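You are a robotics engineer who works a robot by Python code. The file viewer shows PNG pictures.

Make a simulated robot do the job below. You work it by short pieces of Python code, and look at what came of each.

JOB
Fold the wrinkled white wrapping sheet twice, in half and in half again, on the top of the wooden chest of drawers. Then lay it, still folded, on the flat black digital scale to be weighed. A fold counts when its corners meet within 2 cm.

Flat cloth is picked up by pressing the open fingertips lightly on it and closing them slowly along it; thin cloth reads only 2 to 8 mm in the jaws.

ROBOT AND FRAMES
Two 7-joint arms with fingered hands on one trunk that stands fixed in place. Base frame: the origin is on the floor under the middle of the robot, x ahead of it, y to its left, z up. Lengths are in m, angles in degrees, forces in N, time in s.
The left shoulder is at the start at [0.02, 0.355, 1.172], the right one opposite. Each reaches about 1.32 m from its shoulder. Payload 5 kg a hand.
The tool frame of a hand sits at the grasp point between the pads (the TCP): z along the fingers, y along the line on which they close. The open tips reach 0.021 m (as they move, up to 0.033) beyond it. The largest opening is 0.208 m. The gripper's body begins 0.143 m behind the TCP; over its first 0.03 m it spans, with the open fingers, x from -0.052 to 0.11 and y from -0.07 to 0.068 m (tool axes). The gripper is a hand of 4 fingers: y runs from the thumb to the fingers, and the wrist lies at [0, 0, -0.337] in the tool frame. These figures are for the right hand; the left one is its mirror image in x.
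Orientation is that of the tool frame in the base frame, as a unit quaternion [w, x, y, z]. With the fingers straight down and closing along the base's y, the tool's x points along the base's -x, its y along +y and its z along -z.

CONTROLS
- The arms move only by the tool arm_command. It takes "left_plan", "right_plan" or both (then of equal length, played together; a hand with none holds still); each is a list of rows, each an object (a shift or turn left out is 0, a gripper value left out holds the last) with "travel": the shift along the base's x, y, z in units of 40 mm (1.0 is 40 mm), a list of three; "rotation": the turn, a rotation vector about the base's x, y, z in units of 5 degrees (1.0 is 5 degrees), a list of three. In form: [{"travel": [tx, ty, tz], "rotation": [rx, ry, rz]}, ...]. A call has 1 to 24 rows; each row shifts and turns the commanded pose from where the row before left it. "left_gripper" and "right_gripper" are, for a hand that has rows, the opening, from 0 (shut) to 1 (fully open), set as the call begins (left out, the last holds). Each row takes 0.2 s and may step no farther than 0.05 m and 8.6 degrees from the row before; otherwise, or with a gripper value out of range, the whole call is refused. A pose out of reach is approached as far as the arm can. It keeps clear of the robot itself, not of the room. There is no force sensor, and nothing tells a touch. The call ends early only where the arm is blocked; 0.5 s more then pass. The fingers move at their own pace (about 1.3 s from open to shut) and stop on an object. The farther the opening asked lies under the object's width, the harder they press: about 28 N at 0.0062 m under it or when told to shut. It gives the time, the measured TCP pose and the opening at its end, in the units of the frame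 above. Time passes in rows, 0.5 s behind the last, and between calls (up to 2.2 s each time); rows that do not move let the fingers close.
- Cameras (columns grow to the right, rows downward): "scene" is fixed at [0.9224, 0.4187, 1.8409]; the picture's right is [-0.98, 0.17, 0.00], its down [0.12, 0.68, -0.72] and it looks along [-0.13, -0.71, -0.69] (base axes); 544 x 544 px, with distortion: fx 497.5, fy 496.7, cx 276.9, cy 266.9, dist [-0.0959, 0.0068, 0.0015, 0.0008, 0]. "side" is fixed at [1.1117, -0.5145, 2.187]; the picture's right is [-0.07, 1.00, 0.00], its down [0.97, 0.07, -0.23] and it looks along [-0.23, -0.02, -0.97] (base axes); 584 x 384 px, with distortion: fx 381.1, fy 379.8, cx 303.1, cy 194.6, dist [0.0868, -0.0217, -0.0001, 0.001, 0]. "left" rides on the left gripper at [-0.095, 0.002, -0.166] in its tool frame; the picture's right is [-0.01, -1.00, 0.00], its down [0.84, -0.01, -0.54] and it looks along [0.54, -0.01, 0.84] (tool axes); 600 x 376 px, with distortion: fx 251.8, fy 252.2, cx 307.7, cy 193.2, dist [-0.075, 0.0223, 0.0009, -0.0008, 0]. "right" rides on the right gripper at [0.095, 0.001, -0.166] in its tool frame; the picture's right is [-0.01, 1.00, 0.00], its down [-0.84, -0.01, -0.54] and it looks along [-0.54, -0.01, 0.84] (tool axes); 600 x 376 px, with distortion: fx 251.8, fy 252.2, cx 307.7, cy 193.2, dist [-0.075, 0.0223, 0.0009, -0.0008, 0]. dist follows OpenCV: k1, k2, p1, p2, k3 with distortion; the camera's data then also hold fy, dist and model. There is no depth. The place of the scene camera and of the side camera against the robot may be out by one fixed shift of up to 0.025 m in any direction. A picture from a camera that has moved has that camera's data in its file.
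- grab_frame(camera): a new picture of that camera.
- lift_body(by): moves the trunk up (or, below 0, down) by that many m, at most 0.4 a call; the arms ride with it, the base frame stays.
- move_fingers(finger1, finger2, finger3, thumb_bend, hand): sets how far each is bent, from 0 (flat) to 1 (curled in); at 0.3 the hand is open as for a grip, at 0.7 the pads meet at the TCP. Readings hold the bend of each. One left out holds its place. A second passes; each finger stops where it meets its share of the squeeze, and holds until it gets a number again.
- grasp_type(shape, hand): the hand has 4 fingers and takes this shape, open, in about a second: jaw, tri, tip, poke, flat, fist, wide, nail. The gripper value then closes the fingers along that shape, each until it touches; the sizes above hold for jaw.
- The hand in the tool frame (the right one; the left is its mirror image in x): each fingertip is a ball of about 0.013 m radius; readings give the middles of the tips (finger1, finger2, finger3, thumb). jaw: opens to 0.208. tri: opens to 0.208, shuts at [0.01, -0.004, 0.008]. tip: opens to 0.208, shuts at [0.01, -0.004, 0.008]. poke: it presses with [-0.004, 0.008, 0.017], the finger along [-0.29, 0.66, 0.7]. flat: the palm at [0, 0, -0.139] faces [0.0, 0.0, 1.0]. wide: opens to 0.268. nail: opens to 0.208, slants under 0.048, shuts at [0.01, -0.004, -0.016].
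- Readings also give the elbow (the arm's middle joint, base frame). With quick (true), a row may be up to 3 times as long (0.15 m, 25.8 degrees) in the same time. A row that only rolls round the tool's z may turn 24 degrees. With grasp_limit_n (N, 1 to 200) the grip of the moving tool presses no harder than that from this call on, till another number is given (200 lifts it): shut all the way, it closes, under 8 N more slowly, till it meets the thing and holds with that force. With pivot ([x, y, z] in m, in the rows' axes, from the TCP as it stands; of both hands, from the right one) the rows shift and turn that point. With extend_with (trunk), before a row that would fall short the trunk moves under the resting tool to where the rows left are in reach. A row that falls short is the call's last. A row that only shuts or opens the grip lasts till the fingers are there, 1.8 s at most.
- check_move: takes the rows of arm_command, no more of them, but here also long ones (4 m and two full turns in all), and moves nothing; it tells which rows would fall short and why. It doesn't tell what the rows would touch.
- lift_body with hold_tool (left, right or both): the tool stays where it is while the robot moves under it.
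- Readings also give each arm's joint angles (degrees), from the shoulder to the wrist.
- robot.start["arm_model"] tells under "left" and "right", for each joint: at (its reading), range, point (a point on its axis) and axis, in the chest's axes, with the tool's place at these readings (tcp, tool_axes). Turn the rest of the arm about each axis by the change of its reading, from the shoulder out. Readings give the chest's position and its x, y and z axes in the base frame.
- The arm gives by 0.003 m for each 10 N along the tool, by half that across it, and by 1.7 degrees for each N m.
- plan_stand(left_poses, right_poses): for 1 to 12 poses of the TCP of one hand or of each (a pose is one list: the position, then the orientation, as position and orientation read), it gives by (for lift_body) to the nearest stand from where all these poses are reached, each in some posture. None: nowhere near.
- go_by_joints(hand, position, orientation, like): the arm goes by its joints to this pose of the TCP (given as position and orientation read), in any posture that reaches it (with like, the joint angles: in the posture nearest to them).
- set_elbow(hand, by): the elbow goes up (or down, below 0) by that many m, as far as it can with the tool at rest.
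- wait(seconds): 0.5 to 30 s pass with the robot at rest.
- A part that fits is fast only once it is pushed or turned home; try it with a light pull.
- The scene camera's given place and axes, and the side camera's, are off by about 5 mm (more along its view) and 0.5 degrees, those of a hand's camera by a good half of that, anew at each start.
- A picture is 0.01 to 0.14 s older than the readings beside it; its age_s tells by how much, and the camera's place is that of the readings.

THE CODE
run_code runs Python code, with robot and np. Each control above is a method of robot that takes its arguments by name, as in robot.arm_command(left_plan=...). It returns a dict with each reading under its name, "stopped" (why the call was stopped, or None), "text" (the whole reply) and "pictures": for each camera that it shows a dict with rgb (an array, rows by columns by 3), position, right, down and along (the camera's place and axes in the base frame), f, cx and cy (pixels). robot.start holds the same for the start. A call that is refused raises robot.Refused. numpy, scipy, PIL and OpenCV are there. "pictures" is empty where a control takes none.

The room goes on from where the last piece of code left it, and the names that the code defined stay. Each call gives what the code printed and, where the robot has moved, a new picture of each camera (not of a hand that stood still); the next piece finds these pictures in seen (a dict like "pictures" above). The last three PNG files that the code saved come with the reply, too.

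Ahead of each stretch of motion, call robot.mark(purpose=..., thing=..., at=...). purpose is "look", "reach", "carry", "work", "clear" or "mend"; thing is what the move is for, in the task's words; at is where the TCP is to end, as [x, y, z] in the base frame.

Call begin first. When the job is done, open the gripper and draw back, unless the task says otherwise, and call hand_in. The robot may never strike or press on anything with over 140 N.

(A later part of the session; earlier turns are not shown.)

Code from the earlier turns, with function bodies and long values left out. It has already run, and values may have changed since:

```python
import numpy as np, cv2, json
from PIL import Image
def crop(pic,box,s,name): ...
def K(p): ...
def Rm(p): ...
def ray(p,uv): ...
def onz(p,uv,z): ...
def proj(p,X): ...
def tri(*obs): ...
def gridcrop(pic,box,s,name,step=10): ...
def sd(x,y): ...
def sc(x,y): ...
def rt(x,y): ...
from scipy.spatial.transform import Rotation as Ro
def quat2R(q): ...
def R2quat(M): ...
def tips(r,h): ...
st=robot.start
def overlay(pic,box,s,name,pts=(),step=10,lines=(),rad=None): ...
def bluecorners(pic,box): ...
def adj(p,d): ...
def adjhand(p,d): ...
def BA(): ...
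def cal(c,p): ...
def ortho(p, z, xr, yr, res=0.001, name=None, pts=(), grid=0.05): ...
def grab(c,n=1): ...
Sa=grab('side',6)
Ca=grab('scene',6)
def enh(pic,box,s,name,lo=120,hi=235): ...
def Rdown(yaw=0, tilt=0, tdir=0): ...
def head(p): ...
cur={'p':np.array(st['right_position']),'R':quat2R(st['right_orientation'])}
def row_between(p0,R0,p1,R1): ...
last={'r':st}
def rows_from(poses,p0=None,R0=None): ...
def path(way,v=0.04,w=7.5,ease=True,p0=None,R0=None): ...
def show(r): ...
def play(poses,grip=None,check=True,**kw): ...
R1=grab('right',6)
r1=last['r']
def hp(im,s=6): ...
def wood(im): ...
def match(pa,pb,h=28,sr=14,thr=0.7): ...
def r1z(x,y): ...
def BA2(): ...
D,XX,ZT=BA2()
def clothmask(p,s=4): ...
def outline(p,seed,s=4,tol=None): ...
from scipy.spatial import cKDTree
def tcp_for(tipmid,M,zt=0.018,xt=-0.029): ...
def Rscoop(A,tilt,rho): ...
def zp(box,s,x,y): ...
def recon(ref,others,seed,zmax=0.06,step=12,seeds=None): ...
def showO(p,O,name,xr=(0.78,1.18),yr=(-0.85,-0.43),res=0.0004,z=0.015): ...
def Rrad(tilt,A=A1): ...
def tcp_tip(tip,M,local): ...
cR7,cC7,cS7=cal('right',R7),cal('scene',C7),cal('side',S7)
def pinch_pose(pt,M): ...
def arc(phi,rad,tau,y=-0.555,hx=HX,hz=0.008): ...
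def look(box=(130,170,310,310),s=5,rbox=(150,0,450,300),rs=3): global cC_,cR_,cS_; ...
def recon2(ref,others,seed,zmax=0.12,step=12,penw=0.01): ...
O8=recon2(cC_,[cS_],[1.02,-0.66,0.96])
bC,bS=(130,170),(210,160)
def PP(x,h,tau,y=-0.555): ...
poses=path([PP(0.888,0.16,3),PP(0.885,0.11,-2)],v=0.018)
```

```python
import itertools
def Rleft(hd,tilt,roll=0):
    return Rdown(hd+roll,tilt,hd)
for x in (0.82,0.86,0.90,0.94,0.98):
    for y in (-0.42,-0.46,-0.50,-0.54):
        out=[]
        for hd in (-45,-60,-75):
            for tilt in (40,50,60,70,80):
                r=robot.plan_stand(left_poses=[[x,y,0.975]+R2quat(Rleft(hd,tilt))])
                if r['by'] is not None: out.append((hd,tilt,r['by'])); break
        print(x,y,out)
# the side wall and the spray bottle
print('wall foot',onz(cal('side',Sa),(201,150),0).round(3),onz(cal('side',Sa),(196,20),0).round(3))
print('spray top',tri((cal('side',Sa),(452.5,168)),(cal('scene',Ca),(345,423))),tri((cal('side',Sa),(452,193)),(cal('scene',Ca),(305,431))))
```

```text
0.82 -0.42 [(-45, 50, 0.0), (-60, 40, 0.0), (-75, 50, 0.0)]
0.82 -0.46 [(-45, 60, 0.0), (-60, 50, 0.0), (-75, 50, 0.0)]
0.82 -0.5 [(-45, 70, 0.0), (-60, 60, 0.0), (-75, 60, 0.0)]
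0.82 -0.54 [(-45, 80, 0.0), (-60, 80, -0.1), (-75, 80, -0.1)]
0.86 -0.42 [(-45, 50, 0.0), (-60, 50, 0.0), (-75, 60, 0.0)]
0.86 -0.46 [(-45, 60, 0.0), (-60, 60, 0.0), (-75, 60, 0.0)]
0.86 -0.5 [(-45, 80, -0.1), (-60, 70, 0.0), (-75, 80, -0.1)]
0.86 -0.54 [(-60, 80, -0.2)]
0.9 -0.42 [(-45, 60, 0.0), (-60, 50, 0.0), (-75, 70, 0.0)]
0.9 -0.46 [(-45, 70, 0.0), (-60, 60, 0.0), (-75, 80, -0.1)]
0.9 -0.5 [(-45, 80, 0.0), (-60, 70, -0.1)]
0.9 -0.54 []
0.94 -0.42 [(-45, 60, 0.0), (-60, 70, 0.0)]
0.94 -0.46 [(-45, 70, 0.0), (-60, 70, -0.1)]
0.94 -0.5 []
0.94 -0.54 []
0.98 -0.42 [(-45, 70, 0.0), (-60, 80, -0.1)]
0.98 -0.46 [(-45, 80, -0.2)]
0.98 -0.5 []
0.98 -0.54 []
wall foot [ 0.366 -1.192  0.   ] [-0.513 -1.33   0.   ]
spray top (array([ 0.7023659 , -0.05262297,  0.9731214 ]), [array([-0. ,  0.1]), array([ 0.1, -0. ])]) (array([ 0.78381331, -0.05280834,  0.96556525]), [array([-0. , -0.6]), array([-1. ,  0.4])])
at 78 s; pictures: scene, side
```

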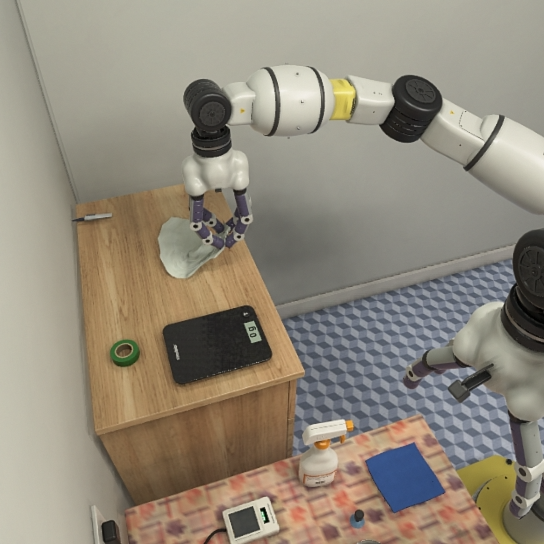

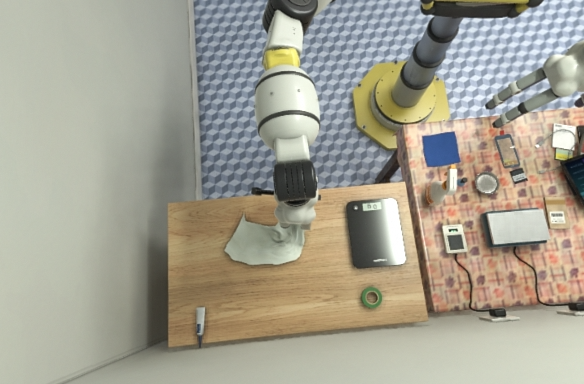

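```python
YF=-0.468
poses=path([PP(0.82,0.19,-3,-0.52),PP(0.735,0.235,-8,-0.485),PP(0.70,0.205,-11,YF)],v=0.035)
robot.mark(purpose='work',thing='wrinkled white wrapping sheet',at=[0.97,YF,ZT+0.12])
r=play(poses)
look(box=(200,150,380,340))
```

```text
t 80.2 stopped None p [0.7004, -0.4692, 1.164] err mm [-1.1 -1.2 -0.1] rot err [ 0.2 -0.1 -0. ] gap 0.0
  joints [-48.7, 139.4, 59.2, 75.8, -55.0, 105.6, 29.4] elbow [0.3401, -0.6608, 1.425] bend [0.69, 0.71, 0.69, 0.7]
  tips [[0.6845, -0.4982, 1.1585], [0.69, -0.4409, 1.1552], [0.7129, -0.4407, 1.1528], [0.7082, -0.4993, 1.153]]
at 82 s; pictures: scene, right, side, a.png, b.png, c.png
```

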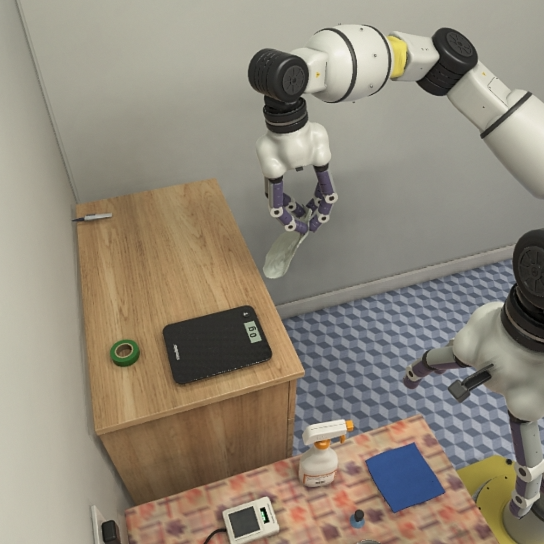

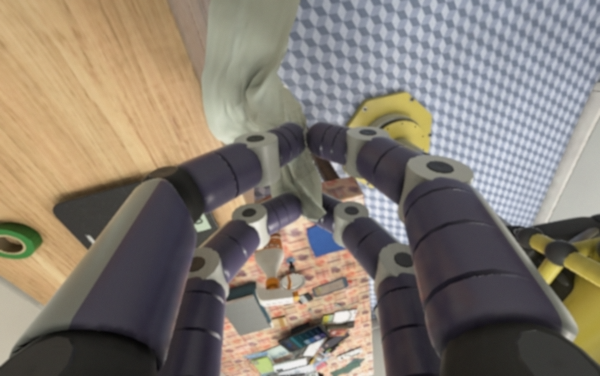

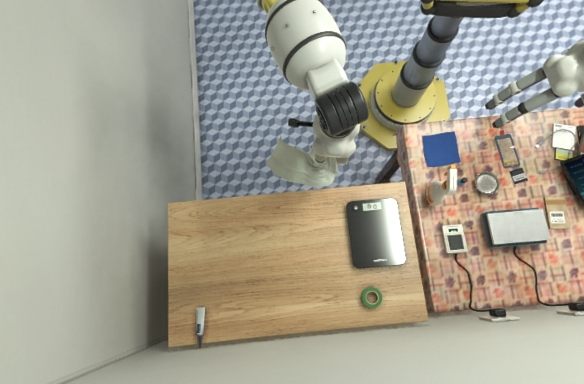

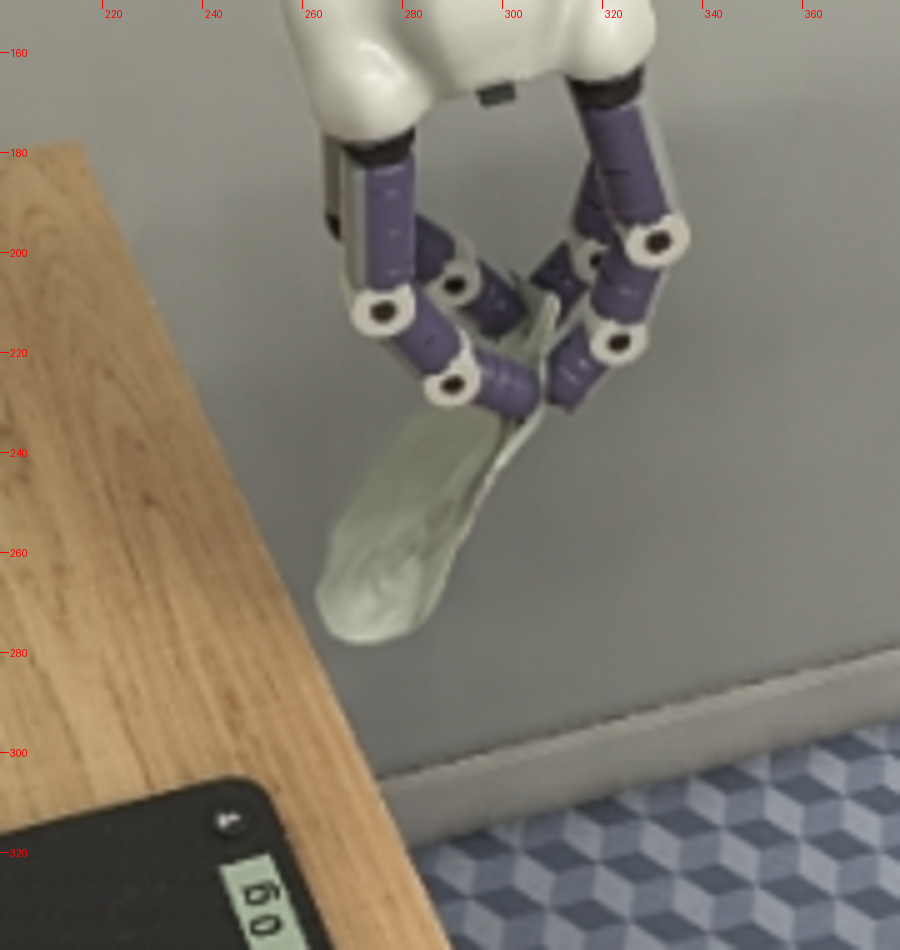

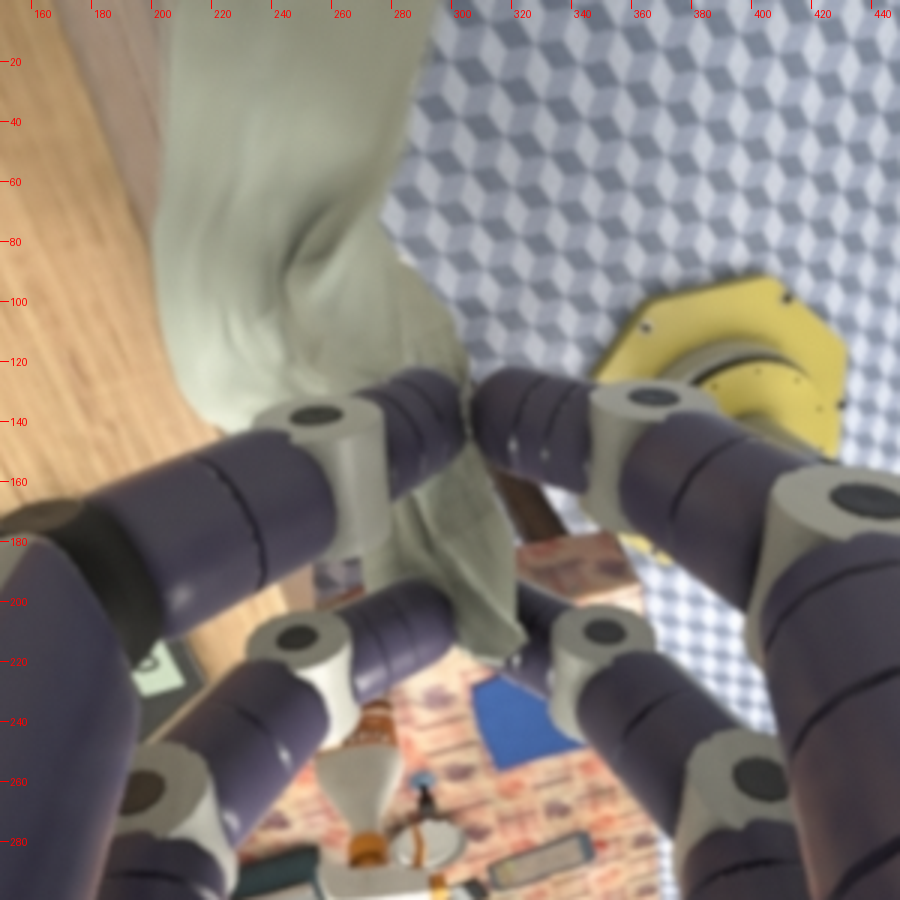

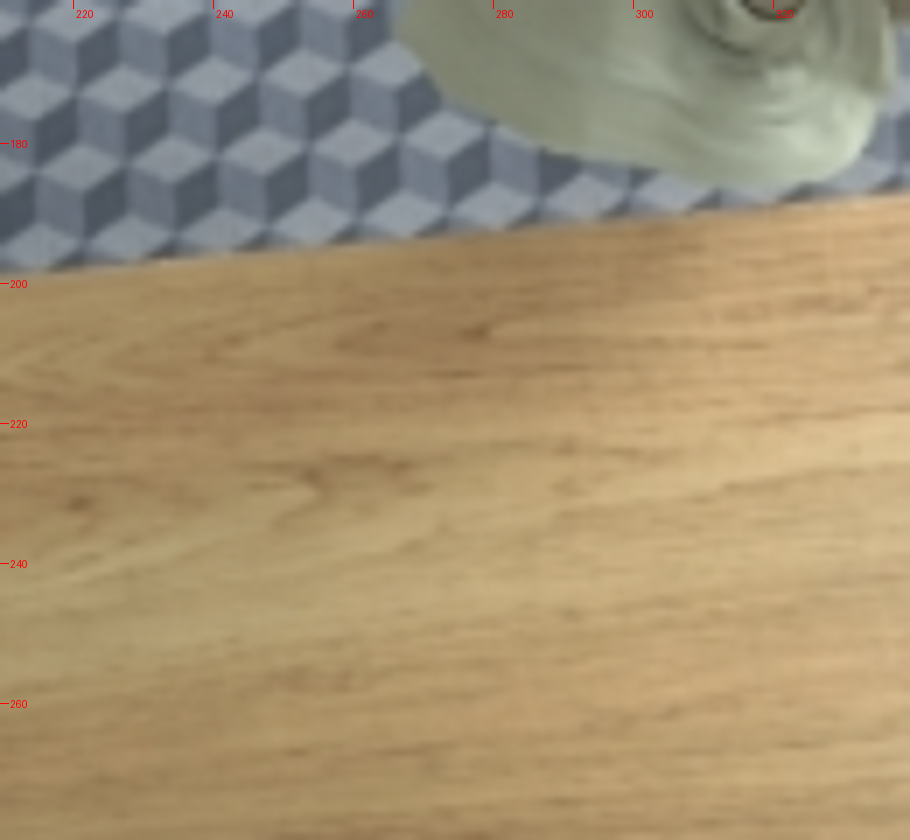

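```python
Rb=cR_; Cb=cC_; Sb=cS_
r=robot.wait(seconds=2.0)
cR_,cC_,cS_=cal('right',grab('right',2)),cal('scene',grab('scene',3)),cal('side',grab('side',3))
a=np.hstack([Rb['rgb'][0:230,180:380],cR_['rgb'][0:230,180:380],np.clip(np.abs(Rb['rgb']-cR_['rgb'])[0:230,180:380]*4,0,255)])
Image.fromarray(a.astype(np.uint8)).resize((1200,460)).save('a.png')
overlay(cS_,(255,120,365,200),8,'c.png',(),20)
```

```text
at 87 s; pictures: scene, side, a.png, c.png
```

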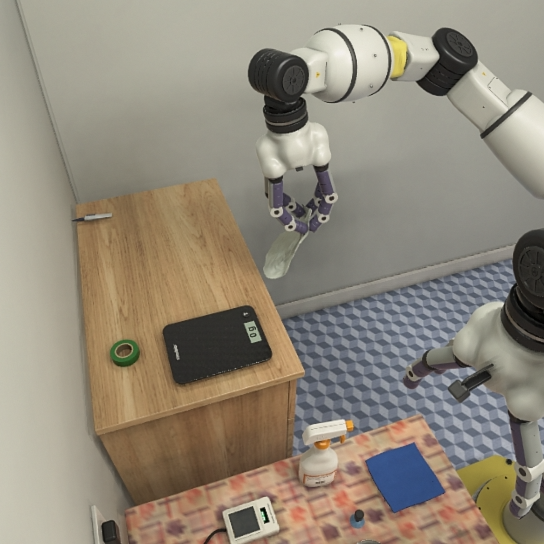

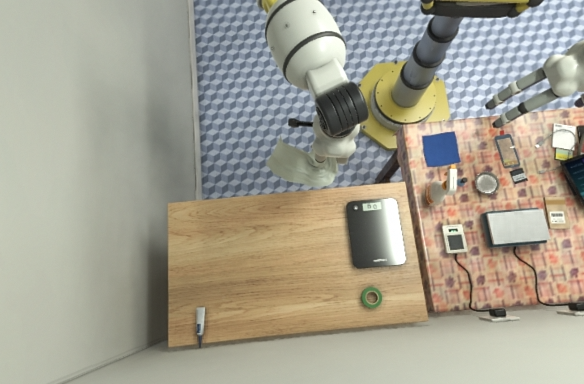

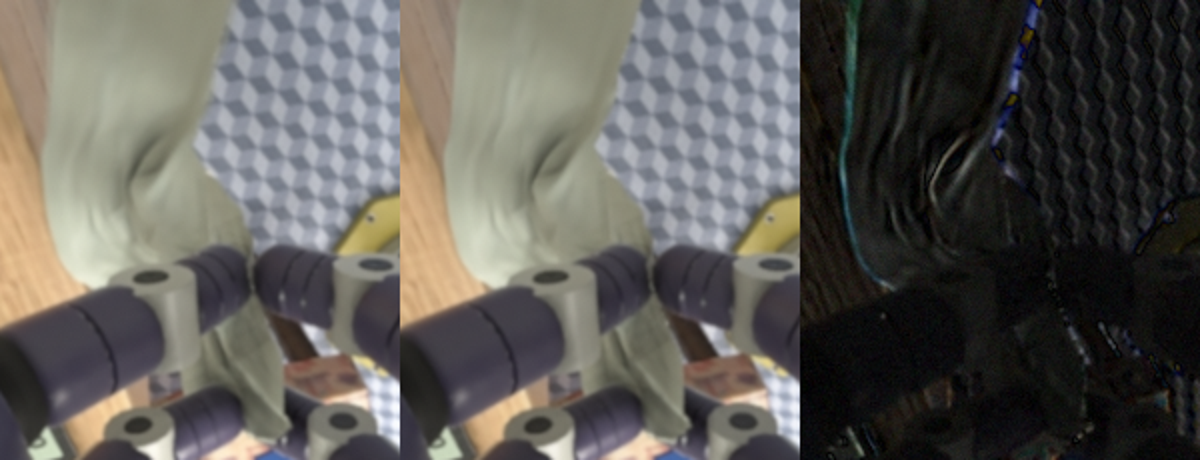

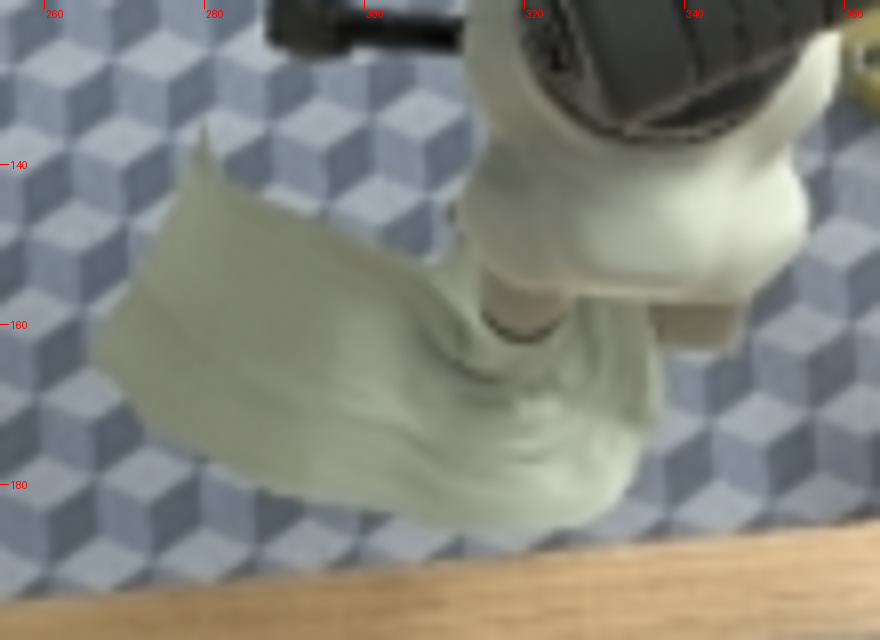

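```python
def PQ(x,y,h,tau,psi): return pinch_pose([x,y,ZT+h],Rrad(tau,psi))
PSI=15.0; uu=np.array([np.cos(np.radians(PSI)),np.sin(np.radians(PSI))]); Hc=np.array([0.835,-0.487])
Pend=Hc-0.094*uu
poses=path([PQ(0.695,-0.478,0.245,2,3),PQ(0.705,-0.495,0.195,24,8),PQ(0.725,-0.507,0.11,44,12),PQ(Pend[0],Pend[1],0.035,54,PSI)],v=0.035)
print(len(poses))
robot.mark(purpose='work',thing='wrinkled white wrapping sheet',at=poses[-1][0].tolist())
r=play(poses)
def look(box=(130,170,310,310),s=5,rbox=(150,0,450,300),rs=3,sbox=(240,140,370,260)):
    global cR_,cC_,cS_
    cR_,cC_,cS_=cal('right',grab('right',2)),cal('scene',grab('scene',3)),cal('side',grab('side',3))
    overlay(cC_,box,s,'a.png',(),20); overlay(cR_,rbox,rs,'b.png',(),20); overlay(cS_,sbox,7,'c.png',(),20)
look(box=(160,190,340,340))
```

```text
11
t 90.0 stopped None p [0.7378, -0.5123, 0.9922] err mm [-0.2  0.7  1.3] rot err [-0.3 -0.   0.3] gap 0.0
  joints [-49.2, 95.2, 50.0, 126.4, -117.9, 41.7, 39.4] elbow [0.0906, -0.8577, 1.2037] bend [0.69, 0.71, 0.69, 0.7]
  tips [[0.7436, -0.5409, 0.9757], [0.7339, -0.4841, 0.9789], [0.7447, -0.48, 0.9993], [0.7585, -0.5378, 0.9947]]
at 91 s; pictures: scene, right, side, a.png, b.png, c.png
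```

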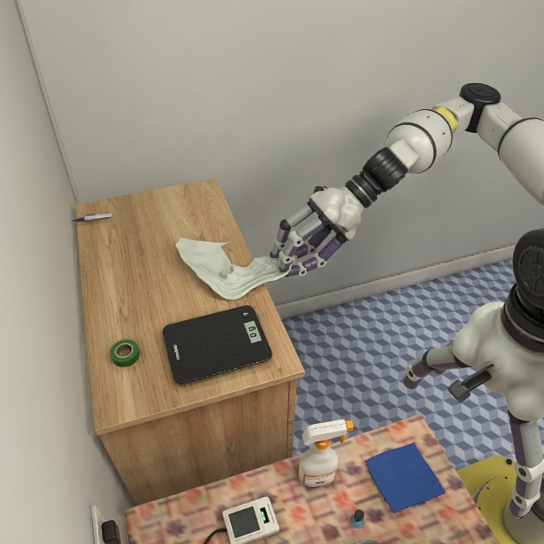

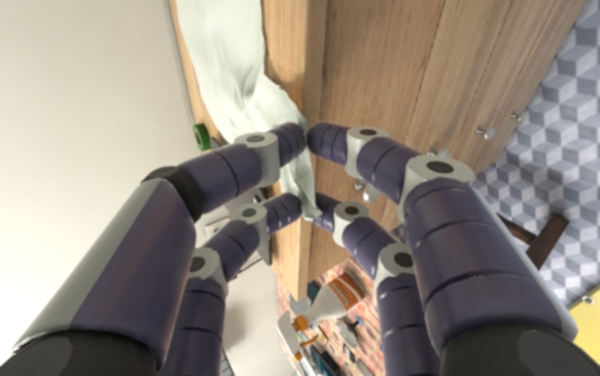

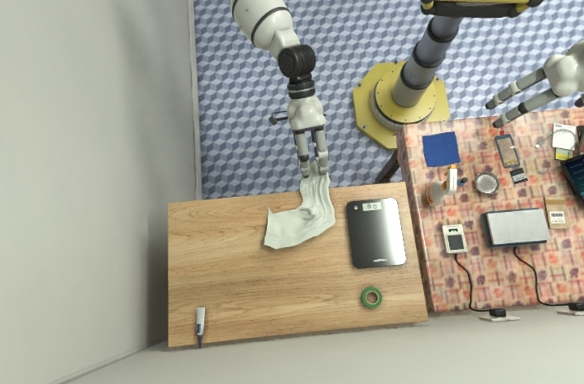

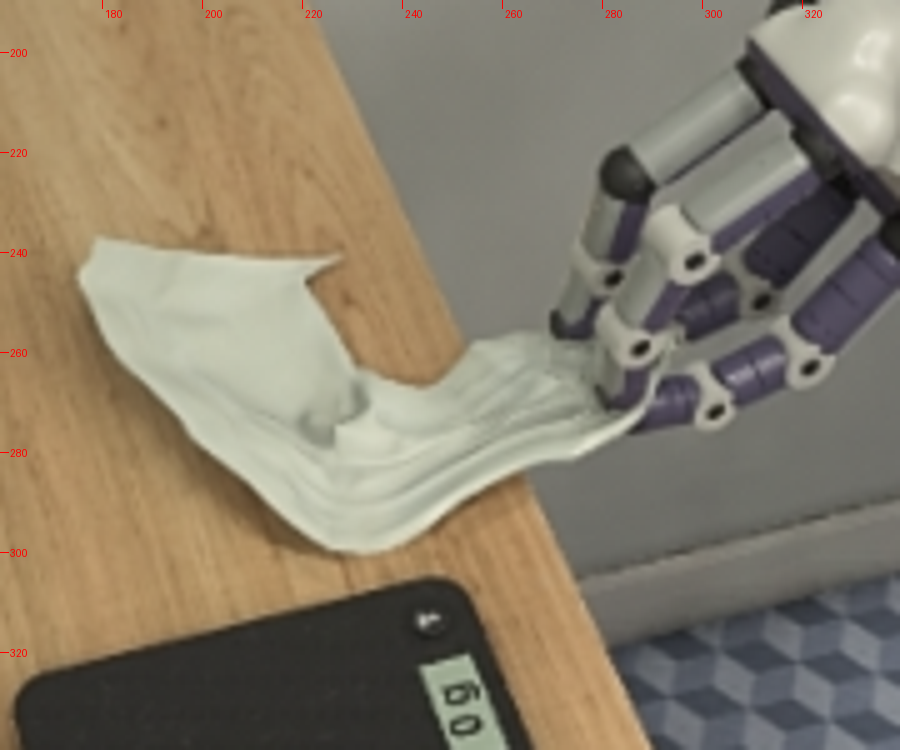

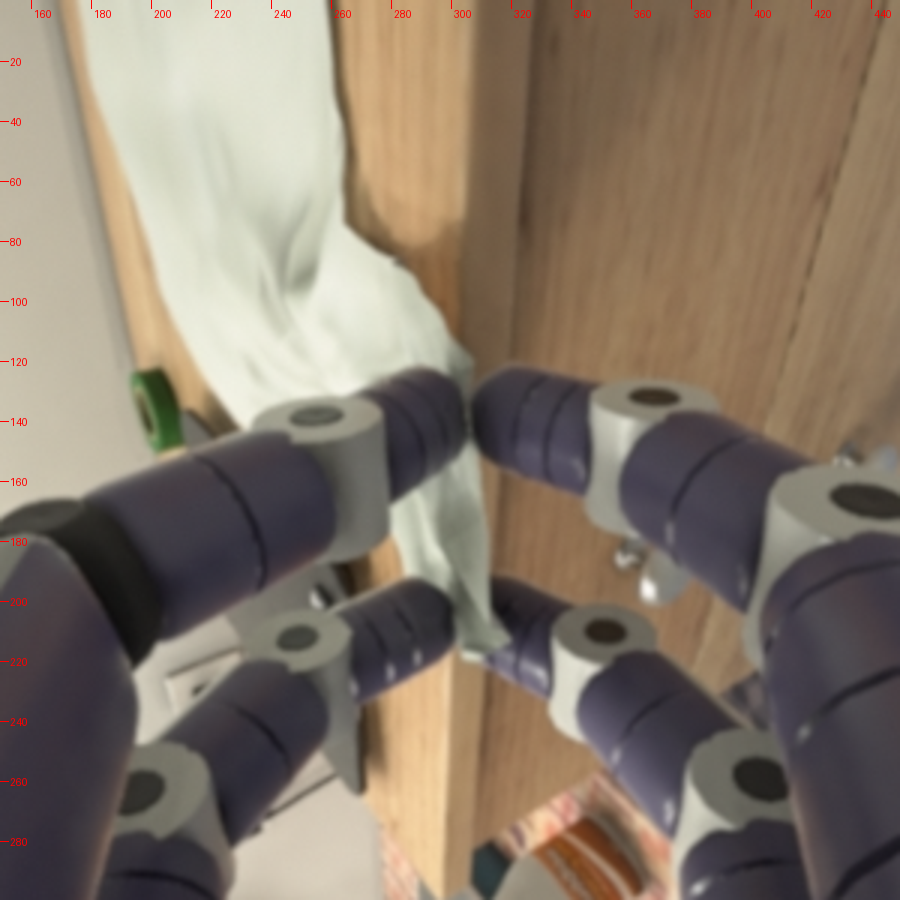

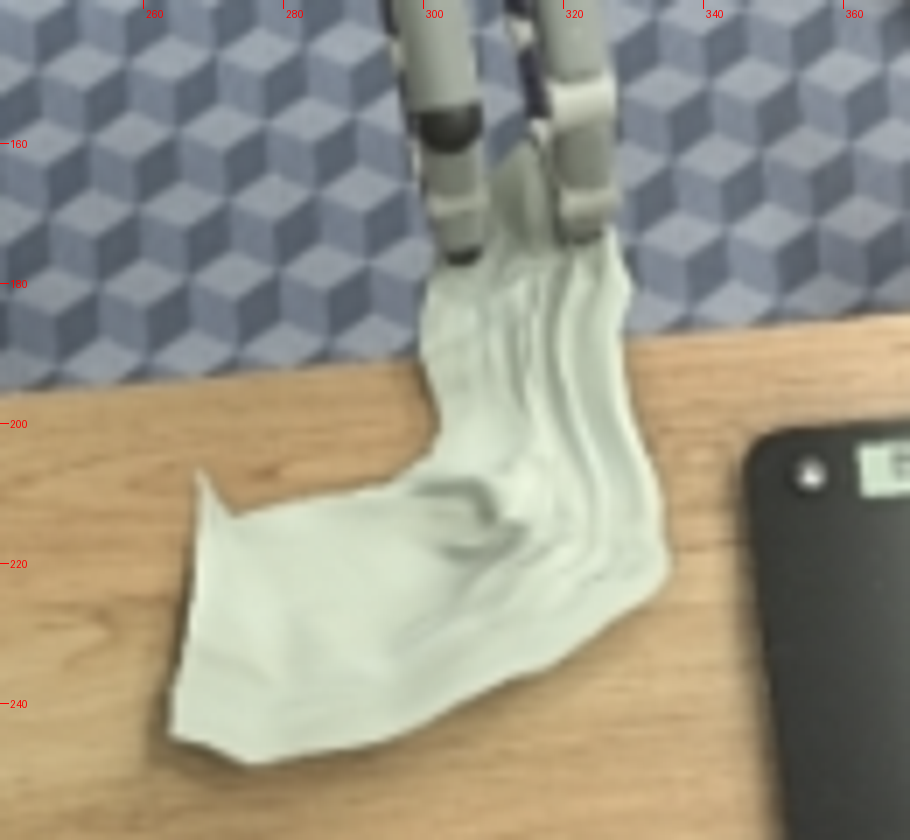

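```python
O9=recon2(cC_,[cS_],[0.93,-0.56,0.96],zmax=0.08); showO(cS_,O9[::2],'a.png',xr=(0.68,1.04),yr=(-0.72,-0.32))
bC,bS=(160,190),(240,140)
for k,c,s in [('cl1',(96,237),(169,736)),('spike',(346,257),(199,467)),('bump',(574,460),(632,293))]:
    X,e=tri((cC_,zp(bC,5,*c)),(cS_,zp(bS,7,*s))); print(k,X.round(4),round((X[2]-ZT)*1000),e)
rr=last['r']
curL={'p':np.array(st['left_position']),'R':quat2R(st['left_orientation'])}
print(rr['left_position'],rr['left_joint angles'],curL['R'].round(2))
# left hand: camera at tool -x. Start: tool x = (-.95,-.32,0) so camera is on the far side; keep it on top
for hd,tilt in [(-72,55),(-72,60),(-65,55),(-78,58)]:
    M=Rdown(hd,tilt,hd); tip=np.array([0.842,-0.458,ZT+0.0145]); p=tip-M@np.array([0.029,0,0.008])
    mid=(curL['p']+p)/2+[0,0,0.06]; Mm=Rdown((18.5+hd)/2,tilt/2,hd)
    t=robot.check_move(left_plan=[row_between(curL['p'],curL['R'],mid,Mm),row_between(mid,Mm,p,M)])['text']
    print(hd,tilt,p.round(3),t)
```

```text
cl1 [ 1.0022 -0.6532  0.9902] 39 [array([ 0.1, -0. ]), array([-0. ,  0.2])]
spike [ 0.8696 -0.655   0.9548] 4 [array([-0.3,  0.1]), array([-0. , -0.2])]
bump [ 0.7751 -0.4552  0.9766] 25 [array([-0.5,  0.2]), array([-0. , -0.3])]
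[0.5616, 0.0999, 1.1808] [108.6, 23.4, -72.0, 99.2, -67.7, 111.2, 11.2] [[-0.95 -0.32  0.  ]
 [-0.32  0.95  0.  ]
 [-0.    0.   -1.  ]]
-72 55 [ 0.845 -0.468  0.994] every row is in reach
left fingertips at the last pose, as now bent (base frame): [[0.964, -0.454, 1.014], [0.954, -0.422, 0.966], [0.732, -0.495, 0.966], [0.742, -0.526, 1.014]]
-72 60 [ 0.844 -0.465  0.995] every row is in reach
left fingertips at the last pose, as now bent (base frame): [[0.963, -0.45, 1.017], [0.954, -0.423, 0.966], [0.732, -0.495, 0.966], [0.741, -0.522, 1.016]]
-65 55 [ 0.846 -0.467  0.994] every row is in reach
left fingertips at the last pose, as now bent (base frame): [[0.963, -0.439, 1.014], [0.949, -0.409, 0.966], [0.737, -0.508, 0.966], [0.751, -0.538, 1.014]]
-78 58 [ 0.844 -0.466  0.995] every row is in reach
left fingertips at the last pose, as now bent (base frame): [[0.964, -0.464, 1.016], [0.957, -0.434, 0.966], [0.728, -0.483, 0.966], [0.735, -0.513, 1.015]]
at 94 s; pictures: scene, side, a.png
```

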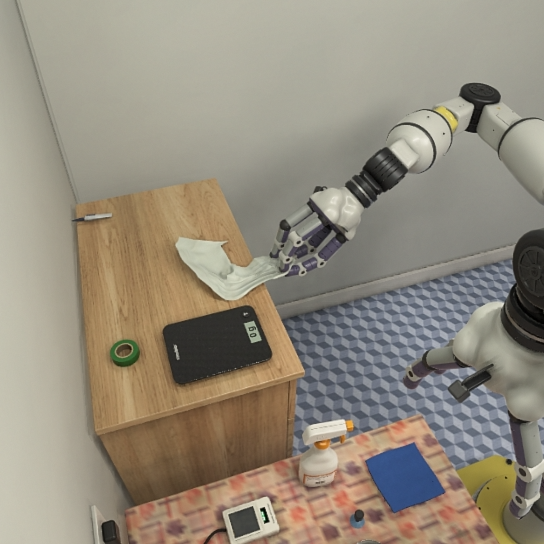

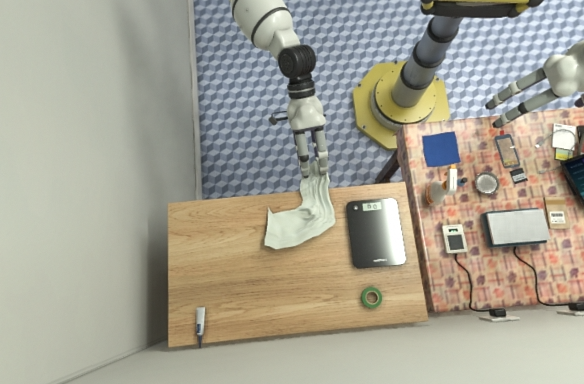

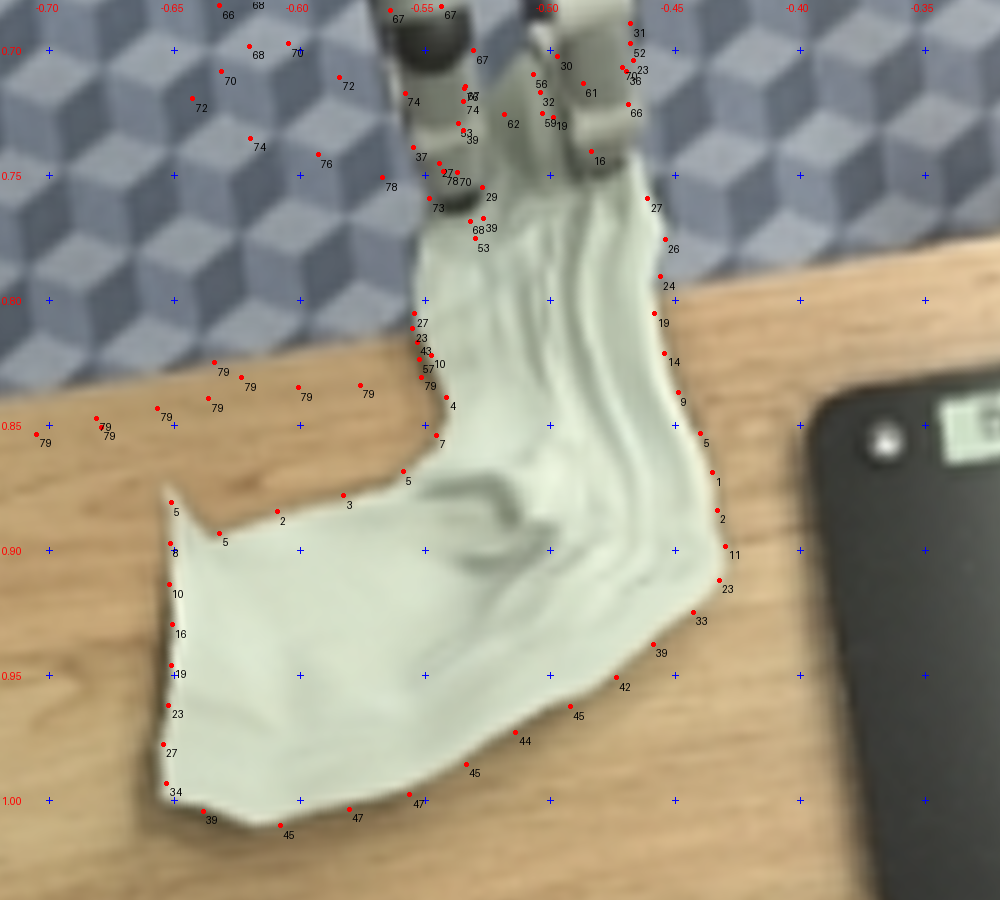

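```python
def tooldot(pic,r,uv,xp):
    M=quat2R(r['right_orientation']); p=np.array(r['right_position'])
    o=M.T@(pic['position']-p); d=M.T@ray(pic,uv); return (o+d*(xp-o[0])/d[0]).round(4)
c0=cal('right',R1)
print('open DIP',tooldot(c0,r1,(493.5,139),0.041),'PIP',tooldot(c0,r1,(532.5,181),0.042),'f2 DIP',tooldot(c0,r1,(463,218),-0.017))
print('shut DIP',tooldot(cR_,last['r'],(367.5,132),0.041),'PIP',tooldot(cR_,last['r'],(438,166),0.042),'f2 DIP',tooldot(cR_,last['r'],(351,210),-0.017),'f2 PIP',tooldot(cR_,last['r'],(404,259),-0.016))
print('half DIP',tooldot(cR7,{'right_orientation':R2quat(Rrad(68,-2.3)),'right_position':[0.7257,-0.5566,0.984]},(423,134),0.041),'PIP',tooldot(cR7,{'right_orientation':R2quat(Rrad(68,-2.3)),'right_position':[0.7257,-0.5566,0.984]},(496,174),0.042))
```

```text
open DIP [ 0.041   0.1163 -0.0226] PIP [ 0.042   0.0992 -0.0751] f2 DIP [-0.017   0.1137 -0.0257]
shut DIP [ 0.041   0.0416 -0.0057] PIP [ 0.042   0.0645 -0.0569] f2 DIP [-0.017   0.0341 -0.011 ] f2 PIP [-0.016   0.0578 -0.061 ]
half DIP [ 0.041   0.0769 -0.0115] PIP [ 0.042   0.0886 -0.067 ]
at 94 s; pictures: none, as the robot has not moved
```

```python
def finger_pts(b):
    k=np.array([[[.117,.008],[.115,-.024],[.099,-.075]],[[.048,.008],[.075,-.013],[.087,-.068]],[[.013,.008],[.039,-.009],[.061,-.059]]])
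    bs=[0.3,0.565,0.7]
    J=np.array([[np.interp(b,bs,k[:,j,c]) for c in (0,1)] for j in range(3)]+[[.045,-.135]])
    out=[]
    for j in range(3):
        n=4 if j==0 else 6
        for t in np.linspace(0,1,n,endpoint=False): out.append(J[j]*(1-t)+J[j+1]*t)
    return np.array(out)
def hand_spheres(p,M,bends,side):
    sx=1 if side=='right' else -1; S_=[]; idx=[]
    for i,((x,sy),b) in enumerate(zip([(.029,1),(-.029,1),(-.029,-1),(.029,-1)],bends)):
        for k,(y,z) in enumerate(finger_pts(b)): S_.append([sx*x,sy*y,z,0.013 if k<4 else 0.015]); idx.append(i)
    for x in (-.028,.028):
        for y in (-.04,0,.04):
            for z in (-.16,-.19): S_.append([x,y,z,.032]); idx.append(4)
    for z in (-.22,-.26,-.30,-.337): S_.append([0,0,z,.052]); idx.append(5)
    S_.append([sx*.095,0,-.166,.022]); S_.append([sx*.065,0,-.18,.015]); idx+= [6,6]
    S_=np.array(S_); return np.array(p)+S_[:,:3]@M.T,S_[:,3],np.array(idx)
def clear2(A,B): return (np.linalg.norm(A[0][:,None]-B[0][None],axis=2)-A[1][:,None]-B[1][None]).min()
SC0=np.array([0.9305,-0.2965]); SCu=np.array([np.cos(np.radians(9.4)),np.sin(np.radians(9.4))]); SCn=np.array([-SCu[1],SCu[0]])
def clear_scale(A):
    q=A[0][:,:2]-SC0; d=np.stack([np.abs(q@SCu)-0.112,np.abs(q@SCn)-0.086,A[0][:,2]-0.974],1)
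    return (np.linalg.norm(np.maximum(d,0),axis=1)+np.minimum(d.max(1),0)-A[1]).min()
PSI=13.0; uu=np.array([np.cos(np.radians(PSI)),np.sin(np.radians(PSI))]); nn=np.array([-uu[1],uu[0]])
Hc=np.array([0.8375,-0.487])
def arcp(phi,rad,tau,hz=0.006,dn=0.0):
    a=np.radians(phi); q=Hc-rad*np.cos(a)*uu+dn*nn; return PQ(q[0],q[1],hz+rad*np.sin(a),tau,PSI)
Rarc={phi:hand_spheres(*arcp(phi,0.095,max(90-phi-10,-6) if phi>26 else 54),[.7]*4,'right') for phi in (18,40,60,80,100,115,130)}
def flap(phi):
    a=np.radians(phi); P_=[]
    for s_,n_ in [(0.02,0.040),(0.04,0.042),(0.06,0.048),(0.08,0.045),(0.1,0.036)]:
        for m in (0,0.02): 
            q=Hc-s_*np.cos(a)*uu+(n_-m)*nn; P_.append([q[0],q[1],ZT+0.004+s_*np.sin(a)])
    return np.array(P_),np.zeros(len(P_))
def Rleft2(hd,tilt,roll):
    M=Rdown(hd,tilt,hd); return Ro.from_rotvec(M[:,2]*np.radians(roll)).as_matrix()@M
res_=[]
for tip in [(0.856,-0.453),(0.872,-0.448),(0.888,-0.446)]:
  for hd in (-60,-45,-30,-15):
    for tilt in (45,55,65):
      for roll in (15,30,45):
        for bends in ([.3,.3,.3,.7],[.7,.7,.3,.7]):
          M=Rleft2(hd,tilt,roll); p=np.array([*tip,ZT+0.0145])-M@np.array([0.029,-0.117,0.008])
          A=hand_spheres(p,M,bends,'left'); oth=A[2]!=2
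          cs=clear_scale(A); ct=(A[0][oth,2]-A[1][oth]).min()-ZT
          cr=[clear2(A,B) for B in Rarc.values()]; cf=[clear2(A,flap(f)) for f in (60,90,110)]
          res_.append((min(cs,min(cr[:6]),min(cf[:2])+0.008),tip,hd,tilt,roll,bends[0],round(cs,3),round(ct,3),np.round(cr,3).tolist(),np.round(cf,3).tolist(),p.round(3).tolist()))
res_.sort(key=lambda t:-t[0])
for t in res_[:14]: print(t[1:])
print()
for t in [t for t in res_ if t[1][0]==0.856][:5]: print(t[1:])
```

```text
((0.888, -0.446), -15, 65, 15, 0.3, np.float64(0.015), np.float64(0.056), [0.069, 0.056, 0.045, 0.026, 0.019, 0.017, 0.015], [0.025, 0.011, 0.002], [0.932, -0.349, 1.022])
((0.872, -0.448), -15, 65, 15, 0.3, np.float64(0.018), np.float64(0.056), [0.057, 0.046, 0.04, 0.022, 0.02, 0.019, 0.019], [0.013, 0.003, -0.002], [0.916, -0.351, 1.022])
((0.888, -0.446), -15, 55, 15, 0.3, np.float64(0.023), np.float64(0.051), [0.072, 0.057, 0.041, 0.027, 0.011, 0.01, 0.009], [0.031, 0.01, 0.0], [0.941, -0.351, 1.018])
((0.872, -0.448), -15, 55, 15, 0.3, np.float64(0.023), np.float64(0.051), [0.059, 0.045, 0.033, 0.02, 0.013, 0.012, 0.011], [0.018, 0.002, -0.007], [0.925, -0.353, 1.018])
((0.872, -0.448), -15, 65, 15, 0.7, np.float64(0.009), np.float64(0.032), [0.057, 0.046, 0.04, 0.022, 0.02, 0.019, 0.019], [0.013, 0.003, -0.002], [0.916, -0.351, 1.022])
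((0.888, -0.446), -15, 65, 15, 0.7, np.float64(0.009), np.float64(0.032), [0.069, 0.056, 0.045, 0.026, 0.019, 0.017, 0.015], [0.025, 0.011, 0.002], [0.932, -0.349, 1.022])
((0.888, -0.446), -30, 65, 15, 0.3, np.float64(0.009), np.float64(0.056), [0.088, 0.075, 0.062, 0.034, 0.019, 0.012, 0.004], [0.034, 0.024, 0.012], [0.956, -0.363, 1.022])
((0.888, -0.446), -30, 65, 15, 0.7, np.float64(0.009), np.float64(0.032), [0.088, 0.075, 0.062, 0.034, 0.019, 0.012, 0.004], [0.034, 0.024, 0.012], [0.956, -0.363, 1.022])
((0.872, -0.448), -30, 65, 15, 0.3, np.float64(0.008), np.float64(0.056), [0.076, 0.064, 0.052, 0.027, 0.017, 0.009, 0.004], [0.02, 0.011, 0.003], [0.94, -0.365, 1.022])
((0.872, -0.448), -30, 65, 15, 0.7, np.float64(0.008), np.float64(0.032), [0.076, 0.064, 0.052, 0.027, 0.017, 0.009, 0.004], [0.02, 0.011, 0.003], [0.94, -0.365, 1.022])
((0.872, -0.448), -15, 55, 15, 0.7, np.float64(0.006), np.float64(0.029), [0.059, 0.045, 0.033, 0.02, 0.013, 0.012, 0.011], [0.018, 0.002, -0.007], [0.925, -0.353, 1.018])
((0.888, -0.446), -15, 55, 15, 0.7, np.float64(0.006), np.float64(0.029), [0.072, 0.057, 0.041, 0.027, 0.011, 0.01, 0.009], [0.031, 0.01, 0.0], [0.941, -0.351, 1.018])
((0.856, -0.453), -30, 65, 15, 0.3, np.float64(0.017), np.float64(0.056), [0.06, 0.051, 0.039, 0.021, 0.012, 0.006, 0.006], [0.005, -0.003, -0.006], [0.924, -0.37, 1.022])
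((0.856, -0.453), -30, 65, 15, 0.7, np.float64(0.009), np.float64(0.032), [0.06, 0.051, 0.039, 0.021, 0.012, 0.006, 0.006], [0.005, -0.003, -0.006], [0.924, -0.37, 1.022])

((0.856, -0.453), -30, 65, 15, 0.3, np.float64(0.017), np.float64(0.056), [0.06, 0.051, 0.039, 0.021, 0.012, 0.006, 0.006], [0.005, -0.003, -0.006], [0.924, -0.37, 1.022])
((0.856, -0.453), -30, 65, 15, 0.7, np.float64(0.009), np.float64(0.032), [0.06, 0.051, 0.039, 0.021, 0.012, 0.006, 0.006], [0.005, -0.003, -0.006], [0.924, -0.37, 1.022])
((0.856, -0.453), -15, 55, 15, 0.3, np.float64(0.028), np.float64(0.051), [0.044, 0.033, 0.026, 0.013, 0.013, 0.012, 0.012], [0.003, -0.007, -0.007], [0.909, -0.358, 1.018])
((0.856, -0.453), -15, 55, 15, 0.7, np.float64(0.006), np.float64(0.029), [0.044, 0.033, 0.026, 0.013, 0.013, 0.012, 0.012], [0.003, -0.007, -0.007], [0.909, -0.358, 1.018])
((0.856, -0.453), -30, 55, 15, 0.3, np.float64(0.021), np.float64(0.051), [0.061, 0.048, 0.038, 0.013, 0.005, -0.0, -0.004], [0.008, -0.001, -0.004], [0.932, -0.375, 1.018])
at 94 s; pictures: none, as the robot has not moved
```

```python
CUR={'right':cur,'left':curL}
def showh(r,h):
    c=CUR[h]; Rr=quat2R(r[h+'_orientation'])
    print(h,'t',r['time'],'stopped',r['stopped'],'p',r[h+'_position'],'err mm',((np.array(r[h+'_position'])-c['p'])*1000).round(1),'rot err',np.degrees(Ro.from_matrix(Rr@c['R'].T).as_rotvec()).round(1),'gap',r[h+'_finger_gap'])
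    print('  joints',r[h+'_joint angles'],'elbow',r[h+'_elbow'],'bend',r[h+'_bend']); print('  tips',tips(r,h).round(4).tolist())
def pathL(way,**k):
    k.setdefault('p0',curL['p']); k.setdefault('R0',curL['R']); return path(way,**k)
def play2(left=None,right=None,lg=None,rg=None,check=True,**kw):
    pl={h:list(v) for h,v in (('left',left),('right',right)) if v}
    n=max(len(v) for v in pl.values())
    for h in pl: pl[h]+= [pl[h][-1]]*(n-len(pl[h]))
    for i in range(0,n,24):
        a={h+'_plan':rows_from(v[i:i+24],CUR[h]['p'],CUR[h]['R']) for h,v in pl.items()}
        if check:
            t=robot.check_move(**a)['text']
            if not t.startswith('every row'): print('NOT IN REACH',t); return None
        a.update(kw)
        if i==0:
            if lg is not None: a['left_gripper']=float(lg)
            if rg is not None: a['right_gripper']=float(rg)
        r=robot.arm_command(**a); last['r']=r
        for h,v in pl.items(): CUR[h]['p'],CUR[h]['R']=np.array(v[i:i+24][-1][0]),v[i:i+24][-1][1]
        if r['stopped']: print(r['text']); break
    for h in pl: showh(r,h)
    if r['stopped']:
        for h in pl: CUR[h]['p']=np.array(r[h+'_position']); CUR[h]['R']=quat2R(r[h+'_orientation'])
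    return r
ML=Rleft2(-20,60,17); F3=np.array([0.029,-0.117,0.008])
pL=np.array([0.870,-0.449,ZT+0.013])-ML@F3
way=[(np.array([0.76,-0.14,1.16]),Rleft2(-3,35,9)),(pL+[-0.012,0.025,0.05],ML)]
posesL=pathL(way,v=0.045)
posesL+=path([(pL,ML)],v=0.018,p0=posesL[-1][0],R0=ML)
Bn=hand_spheres(cur['p'],cur['R'],[.7]*4,'right')
for p,M in posesL:
    A=hand_spheres(p,M,[.3,.3,.3,.7],'left'); print(p.round(3),round(clear2(A,Bn),3),round(clear_scale(A),3),round((A[0][:,2]-A[1]).min(),3))
print(robot.check_move(left_plan=rows_from(posesL,curL['p'],curL['R']))['text'])
```

```text
[0.576 0.083 1.18 ] 0.436 0.342 1.158
[0.605 0.048 1.179] 0.4 0.309 1.154
[0.634 0.013 1.177] 0.365 0.278 1.15
[ 0.662 -0.021  1.175] 0.332 0.248 1.145
[ 0.69  -0.055  1.171] 0.301 0.22 1.137
[ 0.718 -0.089  1.167] 0.267 0.194 1.129
[ 0.746 -0.122  1.163] 0.233 0.172 1.119
[ 0.773 -0.156  1.157] 0.202 0.155 1.109
[ 0.799 -0.189  1.148] 0.172 0.136 1.096
[ 0.826 -0.222  1.135] 0.144 0.114 1.08
[ 0.852 -0.254  1.119] 0.118 0.089 1.06
[ 0.878 -0.287  1.101] 0.098 0.064 1.037
[ 0.903 -0.319  1.082] 0.082 0.041 1.014
[ 0.916 -0.335  1.072] 0.079 0.036 1.001
[ 0.917 -0.338  1.066] 0.078 0.033 0.995
[ 0.92  -0.344  1.053] 0.074 0.029 0.982
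[ 0.923 -0.351  1.041] 0.071 0.024 0.97
[ 0.926 -0.357  1.028] 0.069 0.019 0.957
[ 0.928 -0.36   1.022] 0.069 0.018 0.951
every row is in reach
left fingertips at the last pose, as now bent (base frame): [[1.0, -0.276, 1.072], [0.98, -0.251, 1.024], [0.871, -0.45, 0.965], [0.891, -0.475, 1.013]]
at 97 s; pictures: scene, side
```

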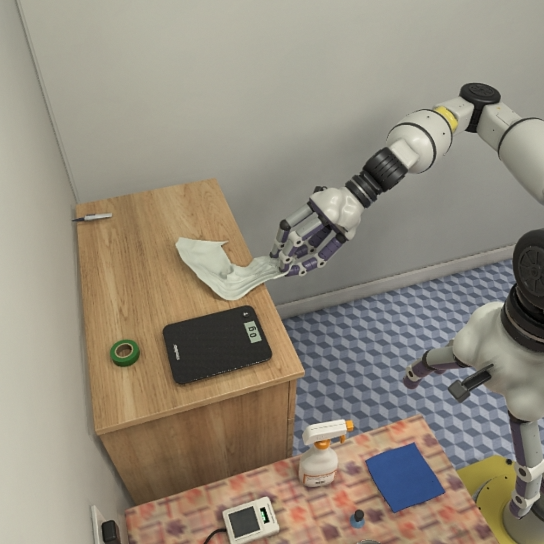

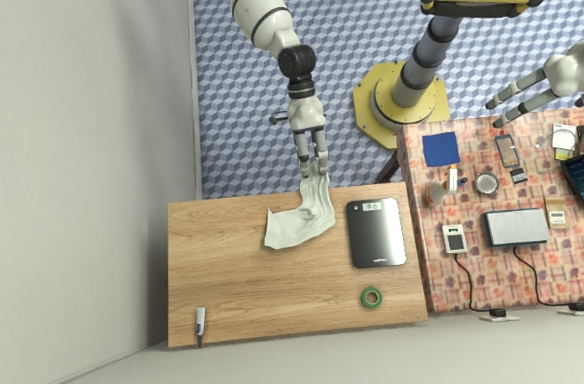

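```python
robot.mark(purpose='reach',thing='wrinkled white wrapping sheet',at=pL.tolist())
r=robot.move_fingers(thumb_bend=0.7,hand='left'); print(r['left_fingertips'],r['left_bend'])
r=play2(left=posesL)
look(box=(160,190,340,340))
```

```text
[[-0.0288, 0.1162, 0.0082], [0.0289, 0.1161, 0.0081], [0.0288, -0.1164, 0.0078], [-0.0285, -0.0474, 0.0201]] [0.3, 0.3, 0.3, 0.34]
left t 102.5 stopped None p [0.929, -0.3606, 1.022] err mm [ 1.  -0.5  0.1] rot err [-0.1  0.1  0.2] gap 0.112
  joints [98.0, -15.7, -99.0, 60.4, -135.5, 57.1, -30.5] elbow [0.4959, 0.1792, 1.23] bend [0.3, 0.3, 0.3, 0.7]
  tips [[0.9995, -0.2767, 1.0709], [0.979, -0.2516, 1.0232], [0.8714, -0.4493, 0.965], [0.94, -0.3837, 1.0406]]
at 104 s; pictures: scene, left, side, a.png, b.png, c.png
```

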